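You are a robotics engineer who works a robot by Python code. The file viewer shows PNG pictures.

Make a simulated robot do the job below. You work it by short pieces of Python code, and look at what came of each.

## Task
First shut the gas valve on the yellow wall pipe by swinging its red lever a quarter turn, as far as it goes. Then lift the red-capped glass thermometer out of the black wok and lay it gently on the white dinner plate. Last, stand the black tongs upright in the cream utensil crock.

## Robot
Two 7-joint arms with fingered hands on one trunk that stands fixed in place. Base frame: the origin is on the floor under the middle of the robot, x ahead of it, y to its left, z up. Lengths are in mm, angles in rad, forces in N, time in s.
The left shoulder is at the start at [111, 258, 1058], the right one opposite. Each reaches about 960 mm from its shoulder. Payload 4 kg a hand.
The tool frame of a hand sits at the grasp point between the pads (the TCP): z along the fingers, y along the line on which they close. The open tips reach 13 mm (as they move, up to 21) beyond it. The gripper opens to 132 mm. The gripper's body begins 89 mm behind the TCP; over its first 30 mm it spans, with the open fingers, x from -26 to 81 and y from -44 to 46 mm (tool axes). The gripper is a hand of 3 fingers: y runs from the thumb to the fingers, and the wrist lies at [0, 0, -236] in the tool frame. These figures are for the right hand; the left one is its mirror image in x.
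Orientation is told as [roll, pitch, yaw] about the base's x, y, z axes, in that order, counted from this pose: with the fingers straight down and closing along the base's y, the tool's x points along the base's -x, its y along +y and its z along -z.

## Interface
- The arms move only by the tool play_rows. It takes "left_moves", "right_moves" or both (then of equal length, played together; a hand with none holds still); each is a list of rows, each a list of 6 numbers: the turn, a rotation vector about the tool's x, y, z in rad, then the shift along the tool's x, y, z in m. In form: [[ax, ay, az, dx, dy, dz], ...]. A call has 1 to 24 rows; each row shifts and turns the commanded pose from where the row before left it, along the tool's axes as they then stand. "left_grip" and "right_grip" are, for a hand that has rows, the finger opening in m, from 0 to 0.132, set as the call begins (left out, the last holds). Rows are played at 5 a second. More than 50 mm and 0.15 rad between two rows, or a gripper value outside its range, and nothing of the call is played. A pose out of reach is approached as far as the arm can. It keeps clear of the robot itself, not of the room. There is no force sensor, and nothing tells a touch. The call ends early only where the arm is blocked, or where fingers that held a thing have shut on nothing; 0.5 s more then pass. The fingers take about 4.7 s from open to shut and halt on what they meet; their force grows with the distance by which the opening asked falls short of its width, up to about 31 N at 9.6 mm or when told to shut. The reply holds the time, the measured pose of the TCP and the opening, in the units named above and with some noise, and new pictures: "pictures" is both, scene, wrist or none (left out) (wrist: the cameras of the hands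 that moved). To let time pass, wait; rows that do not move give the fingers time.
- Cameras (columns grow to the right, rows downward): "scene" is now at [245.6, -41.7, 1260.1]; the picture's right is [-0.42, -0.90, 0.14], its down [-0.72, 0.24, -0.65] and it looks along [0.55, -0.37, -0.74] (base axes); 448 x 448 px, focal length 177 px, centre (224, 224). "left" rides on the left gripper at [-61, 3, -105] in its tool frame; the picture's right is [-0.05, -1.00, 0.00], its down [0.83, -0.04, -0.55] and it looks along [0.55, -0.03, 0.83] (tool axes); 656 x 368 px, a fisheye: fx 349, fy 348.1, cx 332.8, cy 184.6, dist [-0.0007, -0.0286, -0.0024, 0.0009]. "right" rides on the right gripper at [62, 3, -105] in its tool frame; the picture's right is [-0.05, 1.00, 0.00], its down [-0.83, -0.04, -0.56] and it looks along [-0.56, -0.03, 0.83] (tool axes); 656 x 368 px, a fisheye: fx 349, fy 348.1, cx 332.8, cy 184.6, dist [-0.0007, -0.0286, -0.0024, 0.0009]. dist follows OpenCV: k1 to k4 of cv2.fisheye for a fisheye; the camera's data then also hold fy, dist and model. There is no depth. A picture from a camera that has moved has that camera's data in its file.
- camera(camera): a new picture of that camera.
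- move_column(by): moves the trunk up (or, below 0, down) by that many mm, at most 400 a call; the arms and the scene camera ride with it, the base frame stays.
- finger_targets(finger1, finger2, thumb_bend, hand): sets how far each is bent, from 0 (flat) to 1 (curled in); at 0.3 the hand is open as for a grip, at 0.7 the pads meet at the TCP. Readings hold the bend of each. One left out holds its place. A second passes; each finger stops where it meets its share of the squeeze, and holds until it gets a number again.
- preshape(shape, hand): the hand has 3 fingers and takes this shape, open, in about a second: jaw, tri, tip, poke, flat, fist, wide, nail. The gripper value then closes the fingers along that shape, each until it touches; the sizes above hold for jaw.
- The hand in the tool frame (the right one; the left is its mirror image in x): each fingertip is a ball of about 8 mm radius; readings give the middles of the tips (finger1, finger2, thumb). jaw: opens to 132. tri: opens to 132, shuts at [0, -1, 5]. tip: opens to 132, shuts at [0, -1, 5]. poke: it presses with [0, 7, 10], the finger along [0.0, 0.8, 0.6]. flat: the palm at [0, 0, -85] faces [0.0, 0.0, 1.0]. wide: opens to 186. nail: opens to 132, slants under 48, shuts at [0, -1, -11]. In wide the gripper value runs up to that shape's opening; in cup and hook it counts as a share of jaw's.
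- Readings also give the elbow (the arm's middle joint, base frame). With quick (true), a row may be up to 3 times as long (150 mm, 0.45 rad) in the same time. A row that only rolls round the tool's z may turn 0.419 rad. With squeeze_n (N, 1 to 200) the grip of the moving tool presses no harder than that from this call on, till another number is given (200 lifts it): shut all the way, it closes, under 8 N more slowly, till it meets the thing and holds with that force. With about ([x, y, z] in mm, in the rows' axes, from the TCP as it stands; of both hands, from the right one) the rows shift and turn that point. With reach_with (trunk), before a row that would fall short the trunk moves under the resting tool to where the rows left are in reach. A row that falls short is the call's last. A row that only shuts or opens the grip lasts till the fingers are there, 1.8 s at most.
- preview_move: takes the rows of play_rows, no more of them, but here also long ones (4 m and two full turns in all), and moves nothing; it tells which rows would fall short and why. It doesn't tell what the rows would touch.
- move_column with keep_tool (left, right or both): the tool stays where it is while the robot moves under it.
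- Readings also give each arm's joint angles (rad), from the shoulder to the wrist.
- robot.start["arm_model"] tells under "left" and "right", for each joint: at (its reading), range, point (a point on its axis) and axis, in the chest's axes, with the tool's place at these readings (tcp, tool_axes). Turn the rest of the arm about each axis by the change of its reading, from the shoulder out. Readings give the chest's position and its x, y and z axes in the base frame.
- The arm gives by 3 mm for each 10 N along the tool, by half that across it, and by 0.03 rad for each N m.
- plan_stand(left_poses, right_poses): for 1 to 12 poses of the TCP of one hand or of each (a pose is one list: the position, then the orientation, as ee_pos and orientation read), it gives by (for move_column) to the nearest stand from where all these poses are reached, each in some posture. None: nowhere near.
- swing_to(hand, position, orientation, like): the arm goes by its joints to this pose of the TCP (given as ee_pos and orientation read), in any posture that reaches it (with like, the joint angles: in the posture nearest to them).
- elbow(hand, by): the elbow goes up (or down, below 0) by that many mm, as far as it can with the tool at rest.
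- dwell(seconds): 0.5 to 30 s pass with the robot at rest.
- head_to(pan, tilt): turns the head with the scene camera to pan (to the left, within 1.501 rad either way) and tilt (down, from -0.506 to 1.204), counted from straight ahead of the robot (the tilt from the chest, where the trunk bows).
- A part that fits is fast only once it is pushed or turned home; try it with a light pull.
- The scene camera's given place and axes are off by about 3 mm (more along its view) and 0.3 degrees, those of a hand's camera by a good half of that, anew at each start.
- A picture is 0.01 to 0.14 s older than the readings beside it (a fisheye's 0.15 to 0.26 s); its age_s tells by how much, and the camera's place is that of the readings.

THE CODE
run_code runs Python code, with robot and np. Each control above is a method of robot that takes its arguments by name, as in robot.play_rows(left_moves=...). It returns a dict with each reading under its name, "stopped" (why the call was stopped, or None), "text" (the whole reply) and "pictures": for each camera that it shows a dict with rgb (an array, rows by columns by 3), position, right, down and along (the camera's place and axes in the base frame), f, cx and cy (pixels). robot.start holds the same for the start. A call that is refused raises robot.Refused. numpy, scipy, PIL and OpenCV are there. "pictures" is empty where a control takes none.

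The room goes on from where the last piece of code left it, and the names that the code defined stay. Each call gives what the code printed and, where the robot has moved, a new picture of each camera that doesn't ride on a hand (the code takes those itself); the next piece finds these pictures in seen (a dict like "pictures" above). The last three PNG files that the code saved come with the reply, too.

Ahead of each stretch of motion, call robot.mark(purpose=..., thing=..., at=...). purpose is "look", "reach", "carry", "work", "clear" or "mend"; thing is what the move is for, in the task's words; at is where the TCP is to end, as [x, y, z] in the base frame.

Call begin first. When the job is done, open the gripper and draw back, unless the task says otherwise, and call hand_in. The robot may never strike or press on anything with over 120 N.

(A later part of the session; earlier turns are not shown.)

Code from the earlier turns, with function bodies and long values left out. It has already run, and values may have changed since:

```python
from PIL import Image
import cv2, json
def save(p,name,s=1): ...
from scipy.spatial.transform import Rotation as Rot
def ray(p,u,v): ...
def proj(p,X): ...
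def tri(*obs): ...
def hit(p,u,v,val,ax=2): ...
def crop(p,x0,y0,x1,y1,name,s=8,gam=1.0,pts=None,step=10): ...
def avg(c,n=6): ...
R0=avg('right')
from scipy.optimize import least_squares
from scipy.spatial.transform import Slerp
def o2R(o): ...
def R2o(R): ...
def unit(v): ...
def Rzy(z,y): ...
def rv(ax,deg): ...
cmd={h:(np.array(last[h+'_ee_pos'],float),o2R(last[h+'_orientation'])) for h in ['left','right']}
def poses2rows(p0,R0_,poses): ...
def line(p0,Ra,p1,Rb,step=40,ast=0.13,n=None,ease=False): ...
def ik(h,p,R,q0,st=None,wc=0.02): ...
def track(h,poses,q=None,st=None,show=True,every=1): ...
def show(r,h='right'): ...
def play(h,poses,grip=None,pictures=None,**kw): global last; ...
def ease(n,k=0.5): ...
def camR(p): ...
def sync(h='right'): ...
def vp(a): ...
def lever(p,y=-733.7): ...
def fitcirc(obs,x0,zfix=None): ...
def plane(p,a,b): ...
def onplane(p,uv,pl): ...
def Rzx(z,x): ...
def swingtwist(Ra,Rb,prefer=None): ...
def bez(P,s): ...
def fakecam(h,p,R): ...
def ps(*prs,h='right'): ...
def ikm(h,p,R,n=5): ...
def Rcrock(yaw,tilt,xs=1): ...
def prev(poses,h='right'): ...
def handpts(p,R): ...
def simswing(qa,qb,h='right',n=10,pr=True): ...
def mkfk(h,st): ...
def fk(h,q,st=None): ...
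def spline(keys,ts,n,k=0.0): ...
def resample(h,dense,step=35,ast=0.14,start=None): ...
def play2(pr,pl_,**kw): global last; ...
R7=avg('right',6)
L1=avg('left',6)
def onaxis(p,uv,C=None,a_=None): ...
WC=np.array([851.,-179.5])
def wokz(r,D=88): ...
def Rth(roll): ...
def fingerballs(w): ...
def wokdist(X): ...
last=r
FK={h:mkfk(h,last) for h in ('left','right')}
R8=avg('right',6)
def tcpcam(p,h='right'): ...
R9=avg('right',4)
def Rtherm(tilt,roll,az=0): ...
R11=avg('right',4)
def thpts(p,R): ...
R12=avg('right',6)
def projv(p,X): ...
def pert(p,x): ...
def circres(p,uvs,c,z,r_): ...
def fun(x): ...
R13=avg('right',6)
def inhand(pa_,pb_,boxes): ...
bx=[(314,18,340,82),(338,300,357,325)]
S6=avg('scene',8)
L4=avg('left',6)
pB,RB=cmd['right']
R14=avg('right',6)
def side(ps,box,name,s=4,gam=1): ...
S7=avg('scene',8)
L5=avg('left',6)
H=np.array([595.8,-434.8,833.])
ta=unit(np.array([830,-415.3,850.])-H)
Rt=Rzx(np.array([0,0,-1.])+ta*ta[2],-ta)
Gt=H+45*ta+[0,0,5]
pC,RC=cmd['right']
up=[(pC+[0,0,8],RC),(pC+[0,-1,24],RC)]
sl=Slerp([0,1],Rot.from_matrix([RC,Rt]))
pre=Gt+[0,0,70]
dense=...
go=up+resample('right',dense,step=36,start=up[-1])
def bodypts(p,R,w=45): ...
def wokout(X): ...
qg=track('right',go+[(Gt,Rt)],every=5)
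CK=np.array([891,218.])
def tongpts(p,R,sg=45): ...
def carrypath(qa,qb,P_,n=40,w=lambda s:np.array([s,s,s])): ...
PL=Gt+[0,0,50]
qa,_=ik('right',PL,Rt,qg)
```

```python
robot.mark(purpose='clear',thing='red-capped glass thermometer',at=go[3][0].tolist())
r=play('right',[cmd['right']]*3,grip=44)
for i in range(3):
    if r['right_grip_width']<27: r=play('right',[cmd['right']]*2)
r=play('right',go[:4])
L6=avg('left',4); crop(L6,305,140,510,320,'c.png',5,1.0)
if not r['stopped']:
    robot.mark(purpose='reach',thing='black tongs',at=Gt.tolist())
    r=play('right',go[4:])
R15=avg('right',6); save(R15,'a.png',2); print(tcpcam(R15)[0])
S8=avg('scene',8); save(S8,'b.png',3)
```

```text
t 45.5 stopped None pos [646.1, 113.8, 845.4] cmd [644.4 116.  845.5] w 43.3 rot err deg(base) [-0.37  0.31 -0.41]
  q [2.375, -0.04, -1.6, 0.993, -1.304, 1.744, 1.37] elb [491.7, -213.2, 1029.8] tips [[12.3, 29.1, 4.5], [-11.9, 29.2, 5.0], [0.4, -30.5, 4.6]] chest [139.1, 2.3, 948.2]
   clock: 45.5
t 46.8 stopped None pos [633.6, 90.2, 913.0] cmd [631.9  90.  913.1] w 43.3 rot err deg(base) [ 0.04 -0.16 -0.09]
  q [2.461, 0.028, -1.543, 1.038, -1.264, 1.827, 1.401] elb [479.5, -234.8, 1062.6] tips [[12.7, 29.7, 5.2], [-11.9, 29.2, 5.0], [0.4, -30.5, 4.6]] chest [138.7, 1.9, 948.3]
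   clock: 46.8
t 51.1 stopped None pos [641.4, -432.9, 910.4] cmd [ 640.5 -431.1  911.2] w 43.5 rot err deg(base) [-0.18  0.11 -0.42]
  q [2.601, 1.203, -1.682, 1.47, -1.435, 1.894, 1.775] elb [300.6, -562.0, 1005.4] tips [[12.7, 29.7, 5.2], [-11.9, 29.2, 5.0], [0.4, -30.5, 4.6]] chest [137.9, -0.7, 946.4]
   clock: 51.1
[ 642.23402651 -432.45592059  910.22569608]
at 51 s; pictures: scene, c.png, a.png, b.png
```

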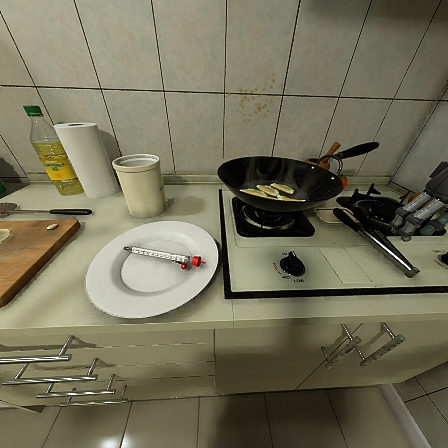

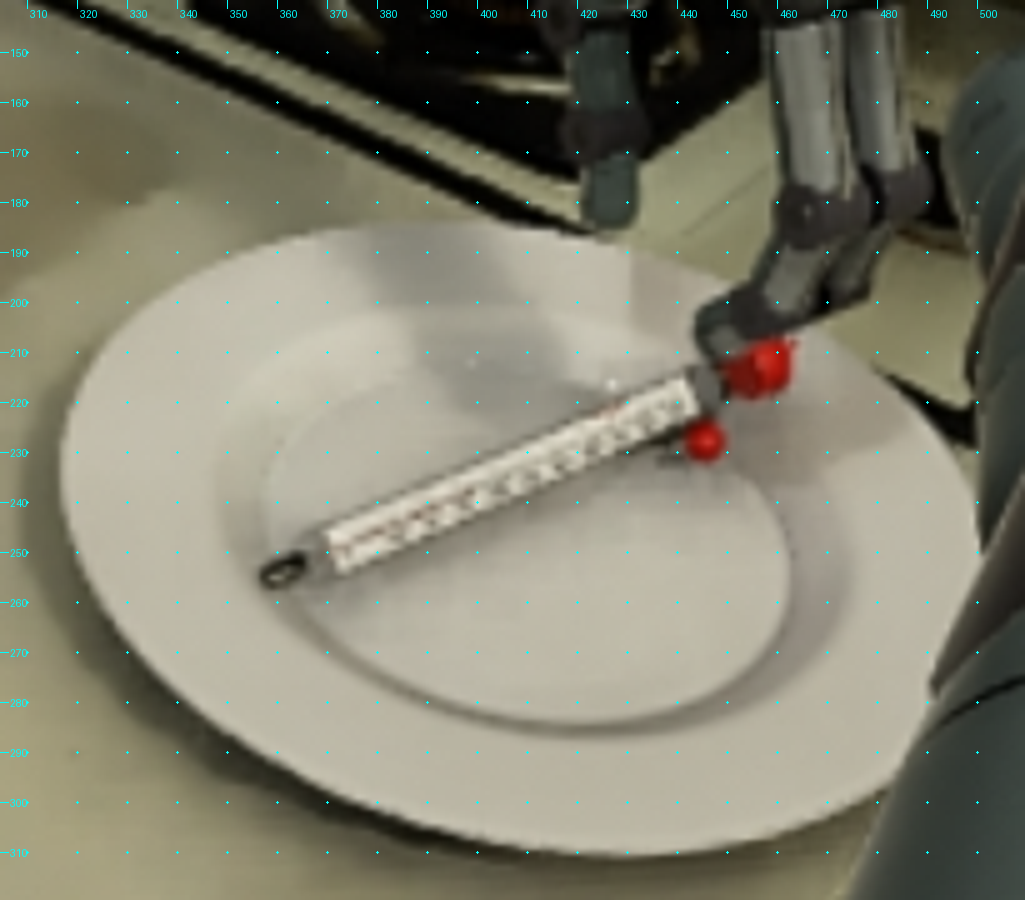

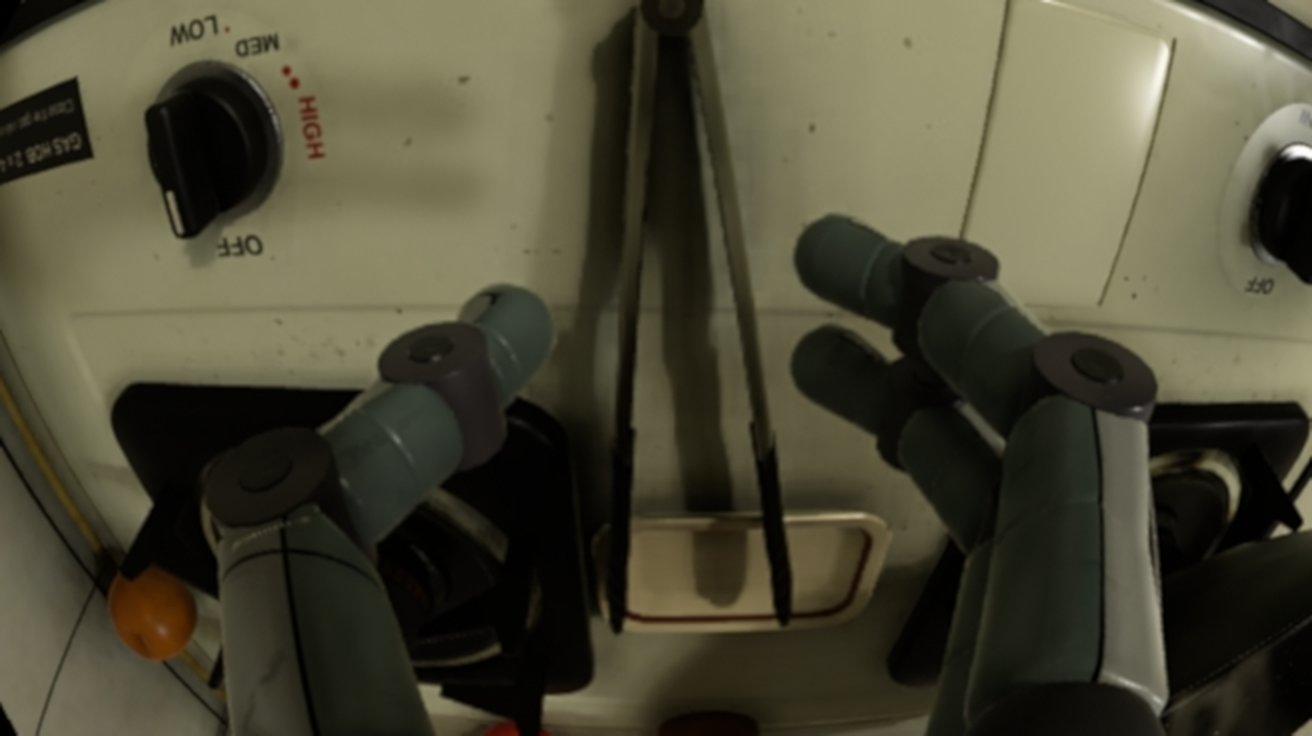

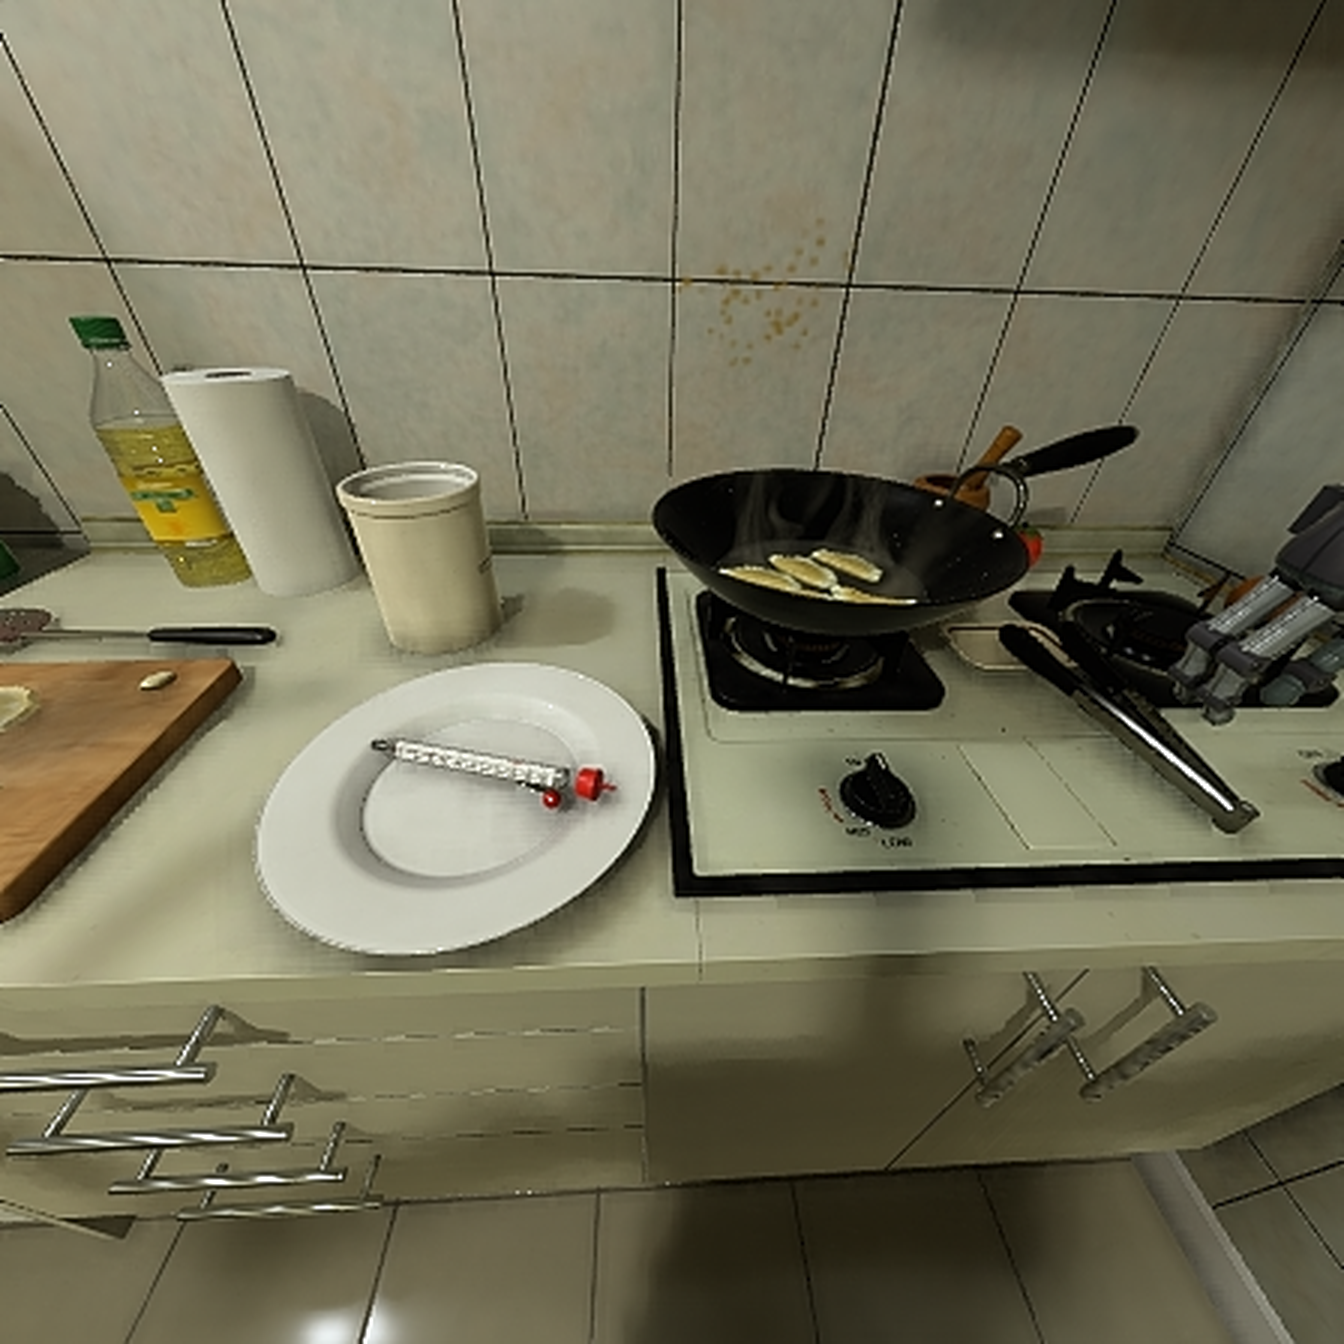

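```python
print('spots',tri((R15,405.5,64),(R7,490.5,70.5)),tri((R15,453.5,20.7),(R7,514.5,96.3)),tri((R15,587,19.5),(R11,638,118.5)),tri((R15,567,147.5),(R11,548.5,149.5)))
print('hinge',tri((R15,335.7,2.5),(R7,528.5,34)),tri((R15,335.7,2.5),(R0,366.3,191.2)))
print('tips',tri((R15,391.8,311),(R7,299,75)),tri((R15,308,315),(R7,294.5,6.5)))
print('sleeve top',tri((R15,382,225),(R7,397,56.5)),tri((R15,310,227),(R7,393,8.5)))
crop(R15,270,0,430,330,'a.png',4,0.55,step=20)
crop(S8,320,195,430,290,'b.png',11,0.65)
L7=avg('left',8); crop(L7,460,105,560,165,'c.png',12,0.6)
```

```text
spots (array([ 632.4, -392.2,  821.2]), [0.6, 0.6]) (array([ 603.8, -367.5,  821. ]), [0.7, 0.7]) (array([ 582.5, -270.6,  819.5]), [0.0, 0.0]) (array([ 680.4, -255.2,  820.5]), [0.3, 0.3])
hinge (array([ 596.1, -433.2,  842.2]), [0.9, 0.9]) (array([ 596.3, -433.8,  839.4]), [1.4, 1.4])
tips (array([ 826.4, -378.7,  856.2]), [0.2, 0.2]) (array([ 831.3, -449.3,  857.4]), [0.3, 0.3])
sleeve top (array([ 731.4, -398.3,  848.3]), [0.0, 0.0]) (array([ 735.3, -446.2,  847.5]), [0.8, 0.8])
at 51 s; pictures: a.png, b.png, c.png
```

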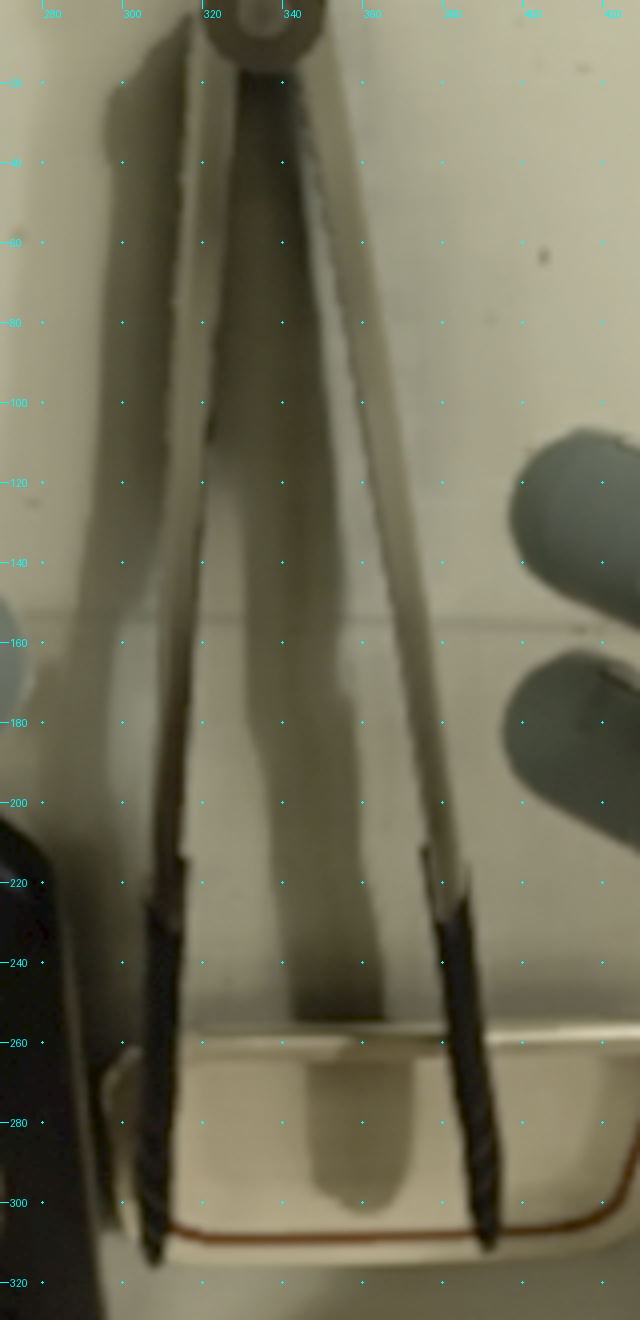

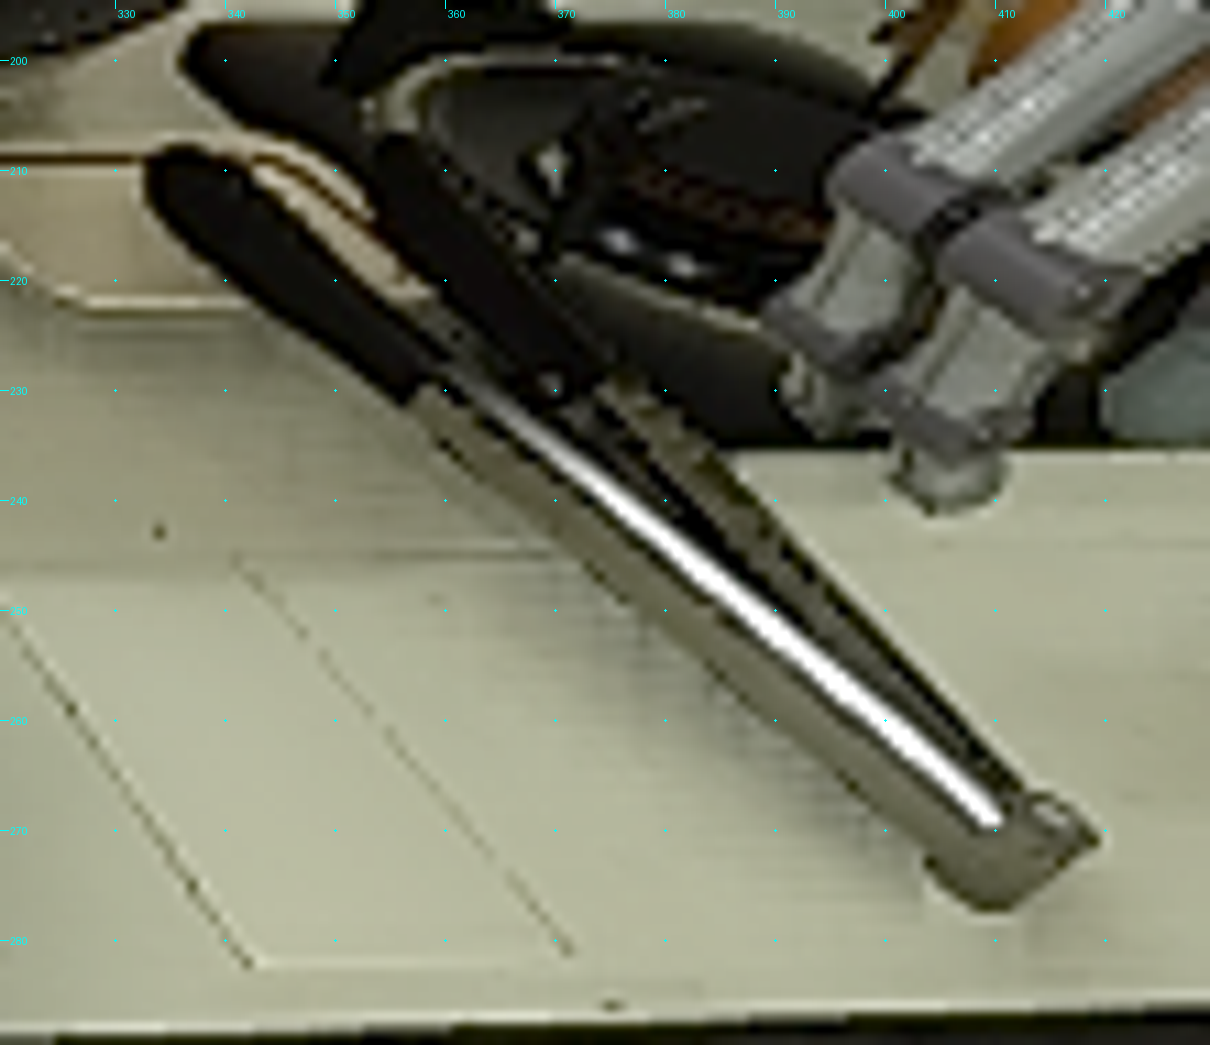

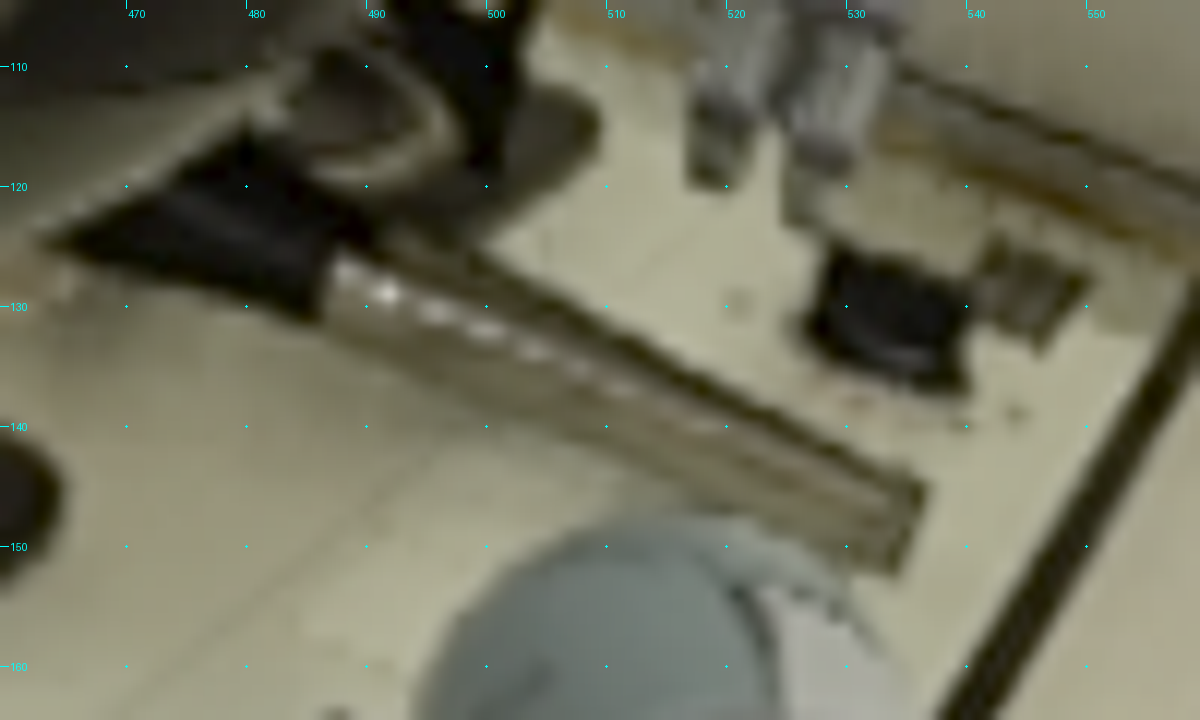

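```python
cmd['right']=((tcpcam(R15)[0]*2+cmd['right'][0])/3,cmd['right'][1])
H=np.array([596.1,-433.3,831.3]); ta=unit(np.array([829,-414.0,848.])-H)
Rt=rv([0,0,1],3)@Rzx(np.array([0,0,-1.])+ta*ta[2],-ta)
Gt=H+46*ta-Rt@[0,-0.6,4.0]; print(Gt)
p0,Ra=cmd['right']
path=[(p0+(Gt-p0)*np.array([min(1,1.6*s),min(1,1.6*s),s]),Slerp([0,1],Rot.from_matrix([Ra,Rt]))(min(1,s*1.6)).as_matrix()) for s in (0.15,0.4,0.65,0.84,0.95,1)]
robot.mark(purpose='reach',thing='black tongs',at=Gt.tolist())
r=play('right',path)
R16=avg('right',4); save(R16,'a.png',2); print(tcpcam(R16)[0])
r=play('right',[cmd['right']],grip=0,squeeze_n=20)
R17=avg('right',4); save(R17,'b.png',2)
L8=avg('left',6); crop(L8,460,105,560,165,'c.png',10,0.6)
```

```text
[ 641.46296981 -428.9545943   838.56860913]
t 53.1 stopped None pos [640.1, -427.8, 839.2] cmd [ 641.5 -429.   838.6] w 43.5 rot err deg(base) [-0.2   0.22 -0.24]
  q [2.487, 1.271, -1.698, 1.58, -1.464, 1.765, 1.754] elb [289.9, -574.6, 979.9] tips [[12.7, 29.7, 5.2], [-11.9, 29.2, 5.0], [0.4, -30.5, 4.6]] chest [137.9, -0.7, 946.4]
   clock: 53.1
[ 639.85599976 -427.38158286  839.40653159]
t 54.8 stopped None pos [640.1, -427.8, 839.6] cmd [ 641.5 -429.   838.6] w 19.8 rot err deg(base) [-0.2   0.22 -0.3 ]
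  q [2.487, 1.271, -1.698, 1.578, -1.463, 1.766, 1.754] elb [289.9, -574.6, 979.9] tips [[12.1, 14.7, 3.6], [-12.1, 13.9, 3.4], [0.2, -14.2, 1.7]] chest [137.9, -0.7, 946.4]
   clock: 54.8
at 55 s; pictures: scene, a.png, b.png, c.png
```

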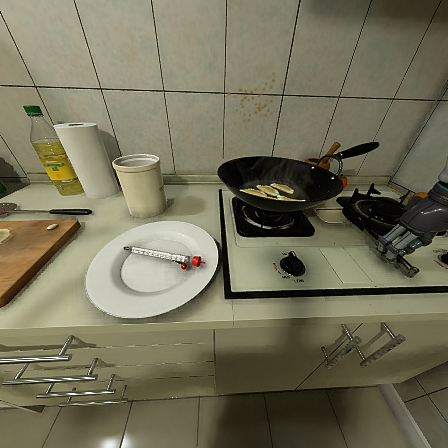

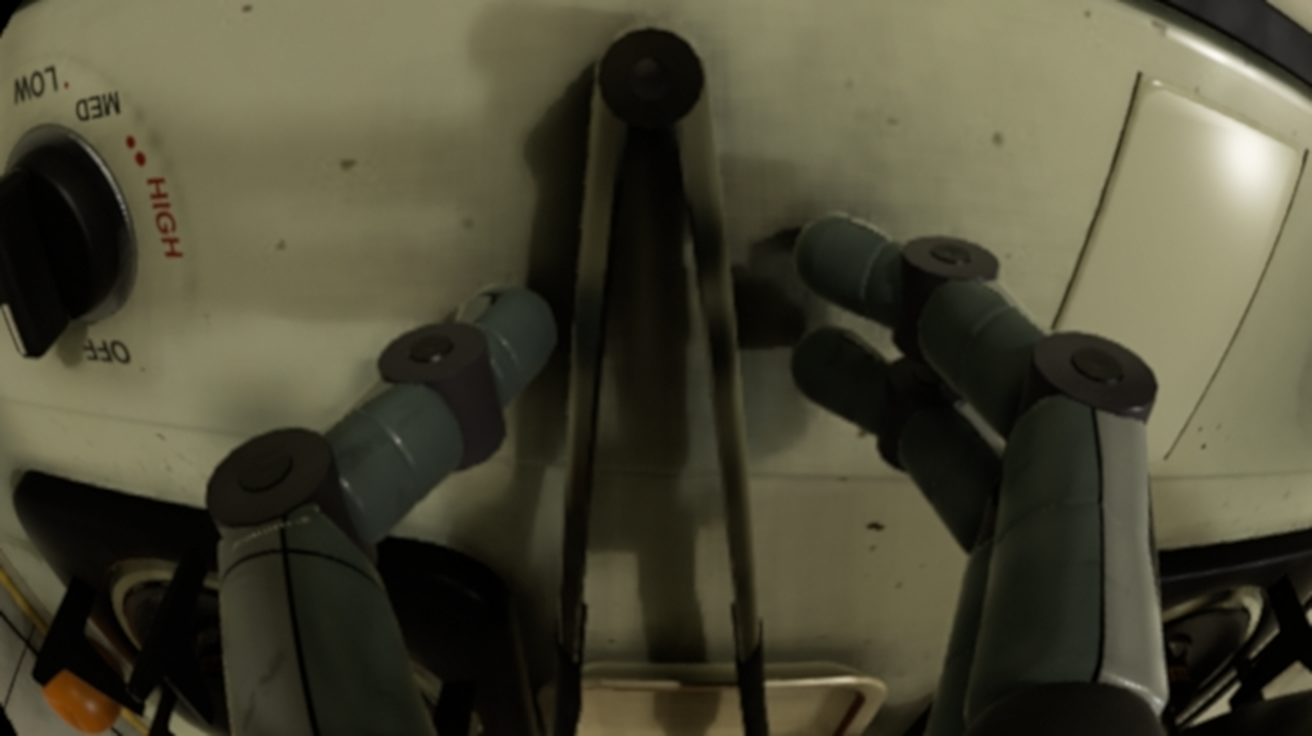

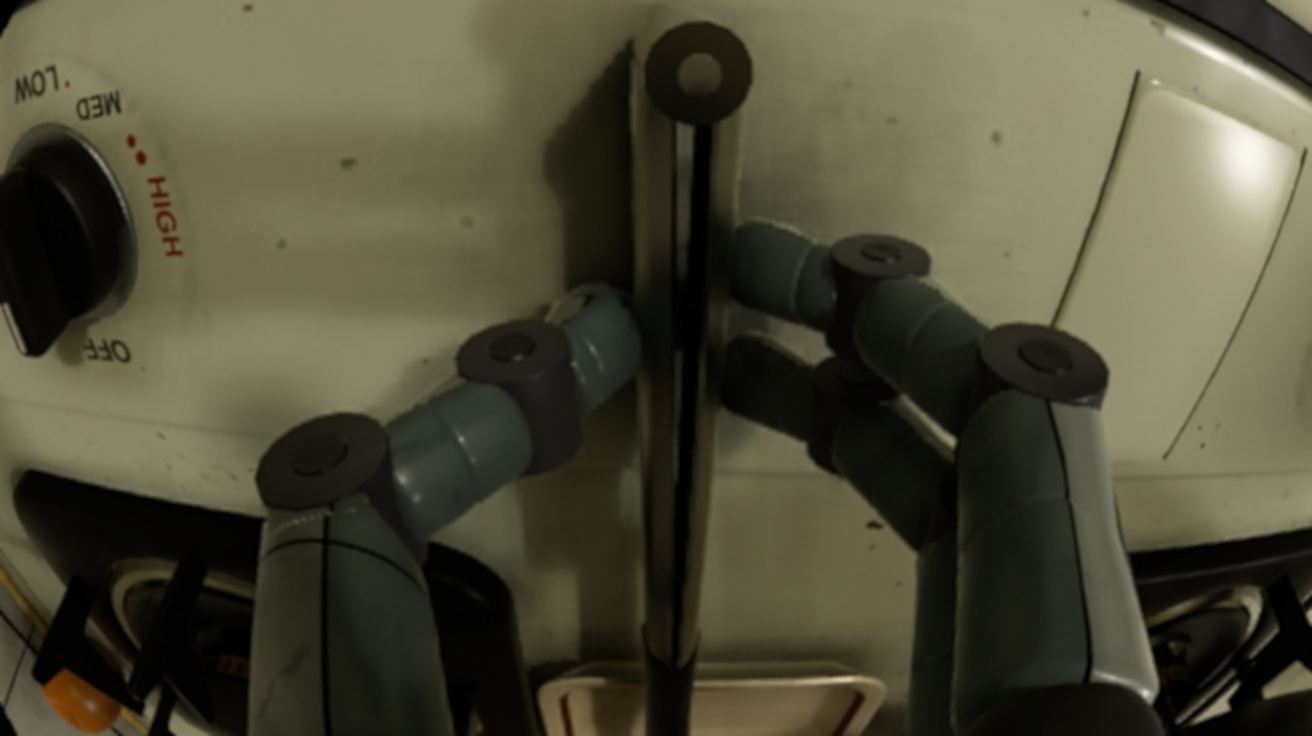

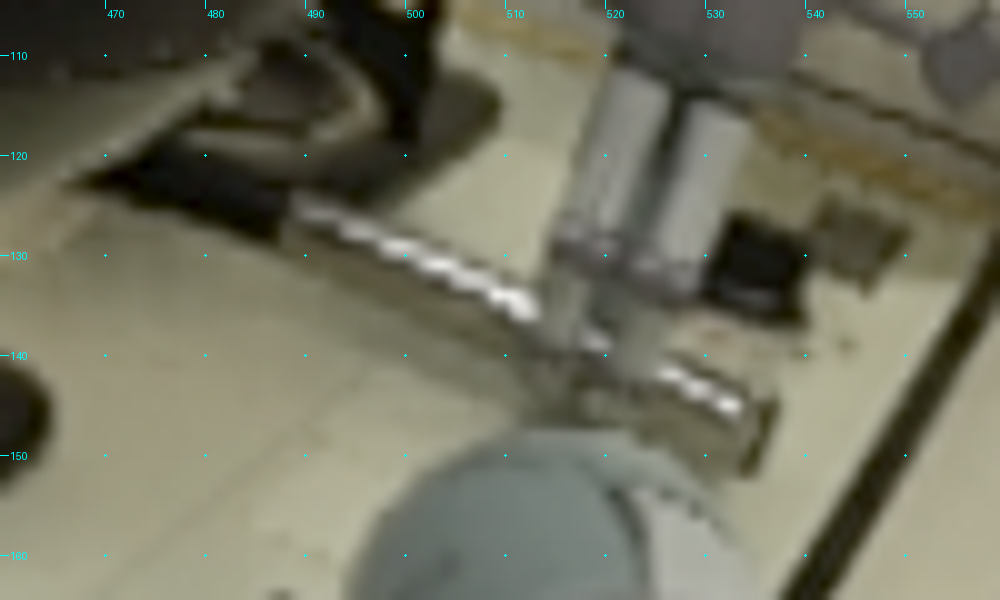

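```python
def chest_at(up_):
    s=up_/95; th=np.radians(29.2+(18.15-29.2)*s)
    return {'chest position':np.array([138,0.5,947.5])*(1-s)+np.array([78,-1,1070])*s,'chest axes':[[np.cos(th),0,-np.sin(th)],[0,1,0],[np.sin(th),0,np.cos(th)]]}
FKs=dict(FK)
for up_ in (0,50,95):
    FK['right']=mkfk('right',chest_at(up_))
    PL=Gt+[0,0,max(50,up_+20)]; qa=track('right',[(PL,Rt)],show=False)
    for yaw,lean in ((35,-10),(35,10),(45,-10)):
        Rc=Rcrock(yaw,0); PT=np.array([*CK,1200.]); qb,e=ik('right',PT,Rc,[2.55-0.004*up_,-0.08,-1.7,0.95,0.8,-0.45,2.75])
        cp=carrypath(qa,qb,[PL,PL+[-20,0,200],[720,-100,1230],PT],n=12,w=lambda s:np.array([s,s,1-(1-s)**2]))
        Rf=Rcrock(yaw,lean); hd=np.array([np.cos(np.radians(yaw)),np.sin(np.radians(yaw)),0])
        Pf=np.array([*CK,828.])+np.sign(lean)*13*hd+Rf@[188,0,-4]
        seq=[(p,R) for p,R,q in cp]+line(PT,Rc,Pf,Rf,n=4)
        print(up_,yaw,lean,end=' '); q=track('right',seq[:-1],qa,show=False); track('right',seq[-1:],q)
        if up_==0: print('   ',prev([(PL,Rt)]+seq))
FK=FKs
```

```text
0 35 -10 0 [ 850.  190. 1012.] [ 1.7   0.05 -1.15  1.37 -0.33 -0.55  2.88] 0.0 elb [ 491. -245.  818.]
    every row is in reach
0 35 10 0 [ 925.  242. 1014.] [ 2.2  -0.13 -1.57  0.93  0.6  -0.5   2.67] 0.0 elb [ 499. -181.  971.]
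    every row is in reach
0 45 -10 0 [ 856.  183. 1012.] [ 1.69  0.1  -1.1   1.37 -0.11 -0.33  2.69] 0.0 elb [ 490. -261.  814.]
    every row is in reach
50 35 -10 0 [ 850.  190. 1012.] [ 1.4  -0.07 -0.97  1.2  -0.55 -0.36  2.82] 0.0 elb [ 432. -209.  830.]
50 35 10 0 [ 925.  242. 1014.] [ 1.95 -0.21 -1.52  0.73  0.48 -0.39  2.63] 0.0 elb [ 464. -154.  993.]
50 45 -10 0 [ 856.  183. 1012.] [ 1.43 -0.   -0.98  1.22 -0.18 -0.18  2.55] 0.0 elb [ 439. -230.  838.]
95 35 -10 0 [ 850.  190. 1012.] [ 1.14 -0.27 -0.66  1.   -0.76 -0.12  2.62] 0.0 elb [ 365. -148.  859.]
95 35 10 0 [ 925.  242. 1014.] [ 1.83 -0.4  -1.8   0.33  0.66 -0.13  2.68] 0.3 elb [ 412.  -97. 1035.]
95 45 -10 0 [ 856.  183. 1012.] [ 1.26 -0.11 -0.87  1.04 -0.16 -0.03  2.36] 0.0 elb [ 395. -198.  879.]
at 55 s; pictures: scene
```

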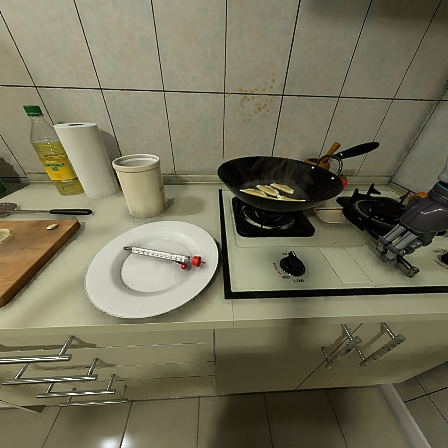

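```python
robot.mark(purpose='carry',thing='black tongs',at=[925,242,1014])
PL=Gt+[-5,0,55]
r=play('right',[(Gt+(PL-Gt)*s,Rt) for s in (0.1,0.3,0.62,1)])
R18=avg('right',4); save(R18,'a.png',2)
L9=avg('left',6); crop(L9,440,65,570,165,'c.png',9,0.6,pts=[PL+Rt@[46-s,0,4] for s in (0,138,235)])
```

```text
t 56.1 stopped None pos [635.1, -427.4, 894.8] cmd [ 636.5 -429.   893.6] w 14.8 rot err deg(base) [-0.31  0.15 -0.25]
  q [2.574, 1.229, -1.682, 1.522, -1.433, 1.869, 1.747] elb [291.1, -569.1, 999.2] tips [[11.6, 14.1, 4.6], [-12.7, 13.3, 5.3], [-0.6, -13.9, 3.8]] chest [137.1, 0.2, 948.6]
   clock: 56.1
at 56 s; pictures: scene, a.png, c.png
```

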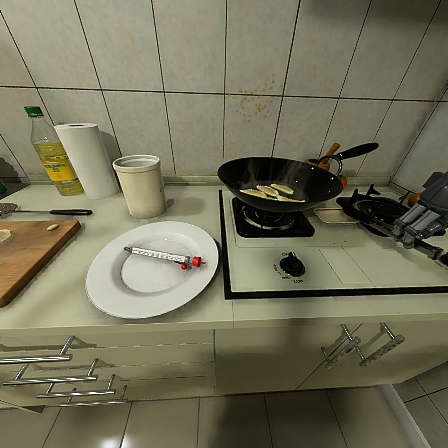

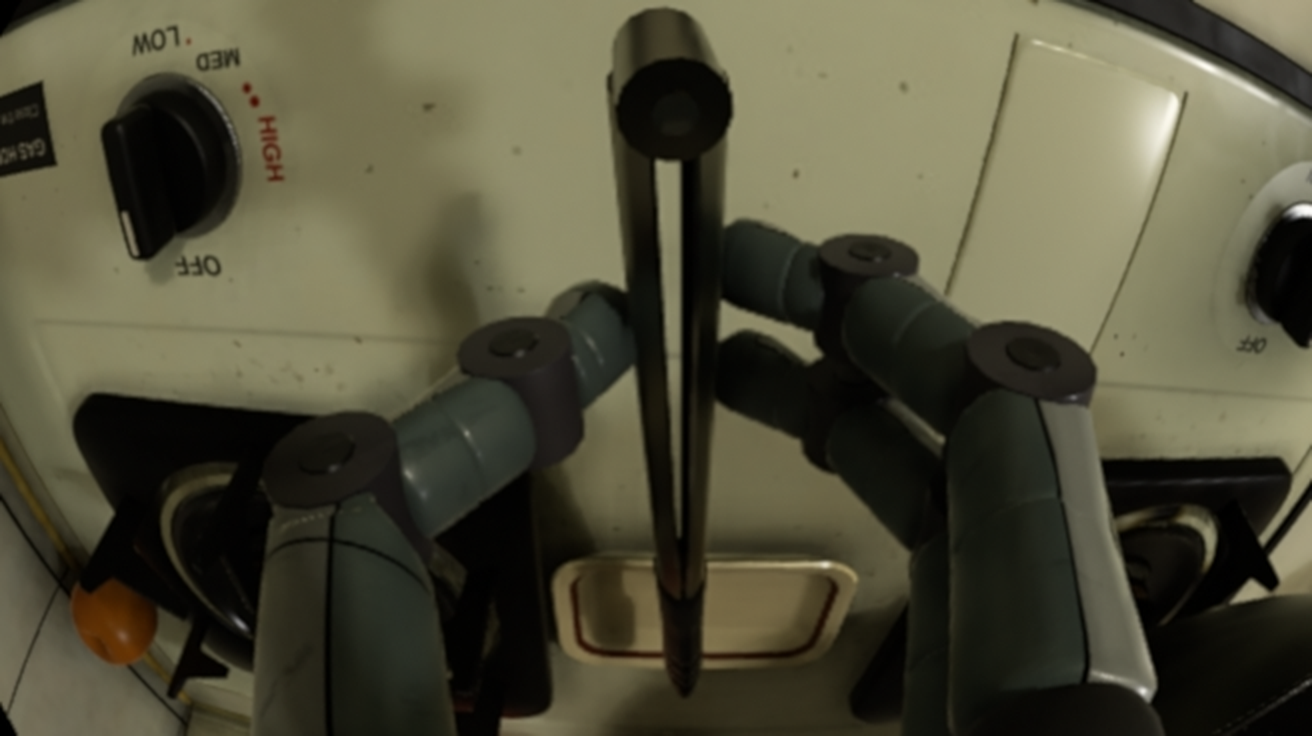

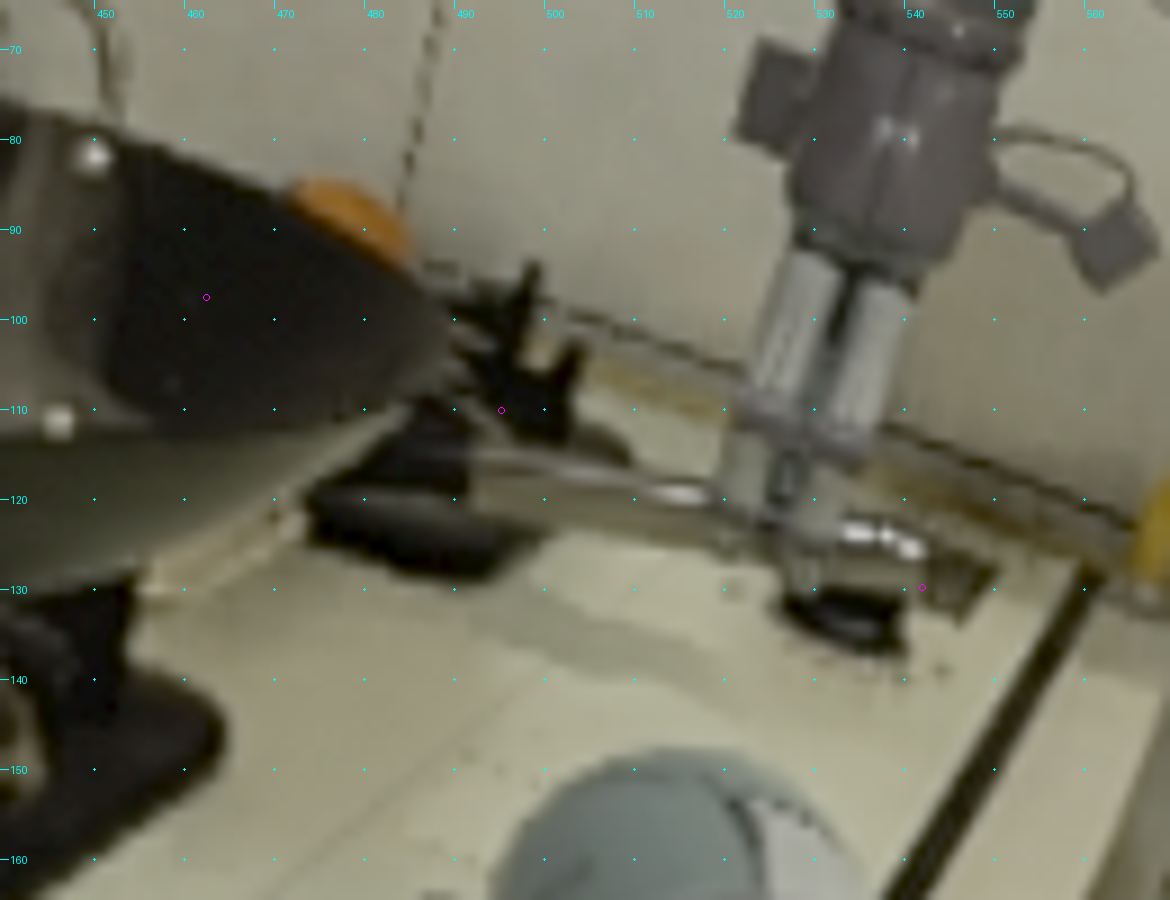

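```python
def tongline(p,R,phi,ss=(0,100,140,180,210,236)):
    d=np.array([-np.cos(np.radians(phi)),0,np.sin(np.radians(phi))]); return np.array([p+R@(np.array([0,0,4])+d*(s-46)) for s in ss])
print('wok handle',tri((S8,378,144.5),(L1,451,45)),tri((R7,153,88),(S8,339,155.5)))
qa=np.array(last['right_joint angles']); PL=cmd['right'][0]
yaw=36; hd=np.array([np.cos(np.radians(yaw)),np.sin(np.radians(yaw)),0])
Rc=Rcrock(yaw,4); PT=np.array([*CK,1200.])-27*hd
qb,e=ik('right',PT,Rc,[2.55,-0.02,-1.7,1.0,0.8,-0.45,2.72]); print(qb.round(2),e)
cp=carrypath(qa,qb,[PL,PL+[-30,0,230],[680,-110,1235],PT],n=60,w=lambda s:np.array([s,s,1-(1-s)**2])*min(1,0.3+s*4))
# remove the model's small offset at the start
E=Rot.from_matrix(Rot.from_matrix(fk('right',qa)[1]).as_matrix().T@cmd['right'][1]).as_rotvec()
dense=[(p,R@Rot.from_rotvec(E*(1-(i+1)/60)).as_matrix()) for i,(p,R,q) in enumerate(cp)]
cpath=resample('right',dense,step=38,ast=0.14); print(len(cpath))
def wokclear(X): return np.hypot(max(0,np.linalg.norm(X[:2]-WC)-170),max(0,X[2]-960))
for phi in (11,25,40): print(phi,round(min(wokclear(X) for p,R in cpath for X in tongline(p,R,phi))),[tongline(p,R,phi)[-1].round().tolist() for p,R in cpath[::4]+cpath[-1:]])
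print(prev(cpath[-24:])); q=track('right',cpath,every=4)
for tilt,lean in ((20,9),(1,-10)):
    Rf=Rcrock(yaw,tilt); Pf=np.array([*CK,828.])+np.sign(lean)*15*hd-tongline(np.zeros(3),Rf,11)[-1]
    seq=line(PT,Rc,Pf,Rf,n=4); print(prev(cpath[::-1][::2][::-1]+seq)); track('right',seq,q,every=9)
```

```text
wok handle (array([ 929.2, -504.7, 1021.5]), [1.5, 1.5]) (array([ 891.3, -370.2,  997.9]), [1.4, 1.4])
[ 2.55  0.02 -1.63  1.11  0.88 -0.54  2.69] 0.0011799717146863343
28
11 61 [[823.0, -409.0, 895.0], [816.0, -433.0, 1019.0], [812.0, -433.0, 1078.0], [832.0, -344.0, 1092.0], [856.0, -178.0, 1070.0], [865.0, -8.0, 1045.0], [877.0, 133.0, 1024.0], [891.0, 218.0, 1011.0]]
25 61 [[814.0, -408.0, 849.0], [822.0, -412.0, 978.0], [824.0, -396.0, 1053.0], [844.0, -299.0, 1088.0], [866.0, -135.0, 1084.0], [882.0, 30.0, 1065.0], [906.0, 166.0, 1040.0], [927.0, 244.0, 1022.0]]
40 38 [[793.0, -408.0, 804.0], [815.0, -390.0, 934.0], [825.0, -354.0, 1026.0], [844.0, -250.0, 1087.0], [866.0, -90.0, 1104.0], [892.0, 69.0, 1095.0], [930.0, 198.0, 1068.0], [963.0, 270.0, 1046.0]]
every row is in reach
0 [ 634. -428.  912.] [ 2.58  1.25 -1.65  1.51 -1.41  1.84  1.76] 0.0 elb [ 289. -569.  995.]
4 [ 630. -410.  985.] [ 2.53  1.44 -1.48  1.59 -1.16  1.58  1.97] 0.0 elb [ 235. -589.  967.]
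8 [ 635. -367. 1052.] [ 2.43  1.54 -1.42  1.68 -0.82  1.23  2.18] 0.0 elb [ 205. -595.  950.]
12 [ 656. -277. 1123.] [ 2.34  1.46 -1.41  1.78 -0.48  0.84  2.41] 0.0 elb [ 233. -590.  954.]
16 [ 698. -152. 1174.] [ 2.32  1.19 -1.45  1.82 -0.21  0.44  2.67] 0.0 elb [ 317. -560.  972.]
20 [ 754.  -16. 1201.] [ 2.47  0.83 -1.63  1.76  0.17  0.05  2.79] 0.0 elb [ 402. -486. 1026.]
24 [ 821.  119. 1206.] [ 2.53  0.39 -1.65  1.5   0.66 -0.32  2.7 ] 0.0 elb [ 462. -357. 1073.]
27 [ 869.  202. 1200.] [ 2.51  0.02 -1.56  1.11  0.85 -0.57  2.64] 0.0 elb [ 477. -230. 1073.]
every row is in reach
0 [ 883.  212. 1154.] [ 2.46 -0.02 -1.56  1.08  0.89 -0.59  2.58] 0.0 elb [ 483. -218. 1056.]
3 [ 924.  242. 1017.] [ 2.32 -0.2  -1.59  0.82  1.1  -0.6   2.31] 0.0 elb [ 486. -158. 1008.]
every row is in reach
0 [ 864.  198. 1154.] [ 2.37  0.08 -1.5   1.24  0.62 -0.62  2.74] 0.0 elb [ 494. -250. 1032.]
3 [ 849.  187. 1015.] [ 1.93  0.15 -1.33  1.45  0.11 -0.68  2.79] 0.0 elb [ 507. -275.  889.]
at 56 s; pictures: scene
```

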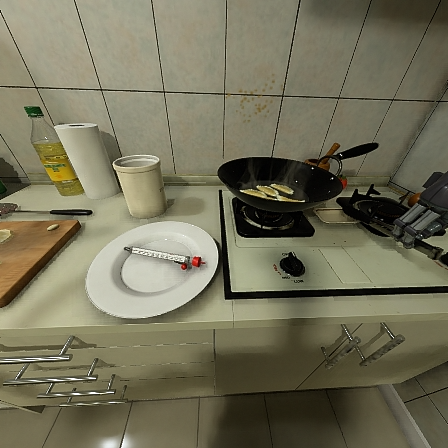

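```python
r=play('right',cpath[:5],squeeze_n=31)
R19=avg('right',2)
m=inhand(R18,R19,[(318,32,356,76)]); print(m)
side([R18,R19],(260,0,400,368),'c.png',2,0.7)
if not r['stopped'] and r['right_grip_width']>8 and abs(m[0][1])<6:
    r=play('right',cpath[5:])
R20=avg('right',6); save(R20,'a.png',2); print(tcpcam(R20)[0])
L10=avg('left',6); save(L10,'b.png',2)
```

```text
t 57.7 stopped None pos [631.7, -409.9, 987.4] cmd [ 630.  -410.2  985.1] w 14.1 rot err deg(base) [-0.21  0.18 -0.34]
  q [2.576, 1.433, -1.511, 1.595, -1.166, 1.59, 1.988] elb [233.8, -590.2, 969.7] tips [[12.0, 13.1, 4.1], [-12.7, 13.3, 5.3], [-0.6, -13.9, 3.8]] chest [137.1, -0.0, 948.5]
   clock: 57.7
[(2.5, -1.75, 0.79)]
t 63.4 stopped None pos [868.2, 205.7, 1198.9] cmd [ 869.2  202.1 1200. ] w 14.0 rot err deg(base) [-0.18 -0.14 -0.21]
  q [2.499, 0.012, -1.543, 1.117, 0.833, -0.592, 2.641] elb [474.5, -229.6, 1076.0] tips [[12.0, 13.1, 4.1], [-12.5, 11.7, 4.0], [-0.6, -13.9, 3.8]] chest [136.2, 1.8, 949.0]
   clock: 63.4
[ 868.22386078  206.71640294 1198.22443003]
at 63 s; pictures: scene, c.png, a.png, b.png
```

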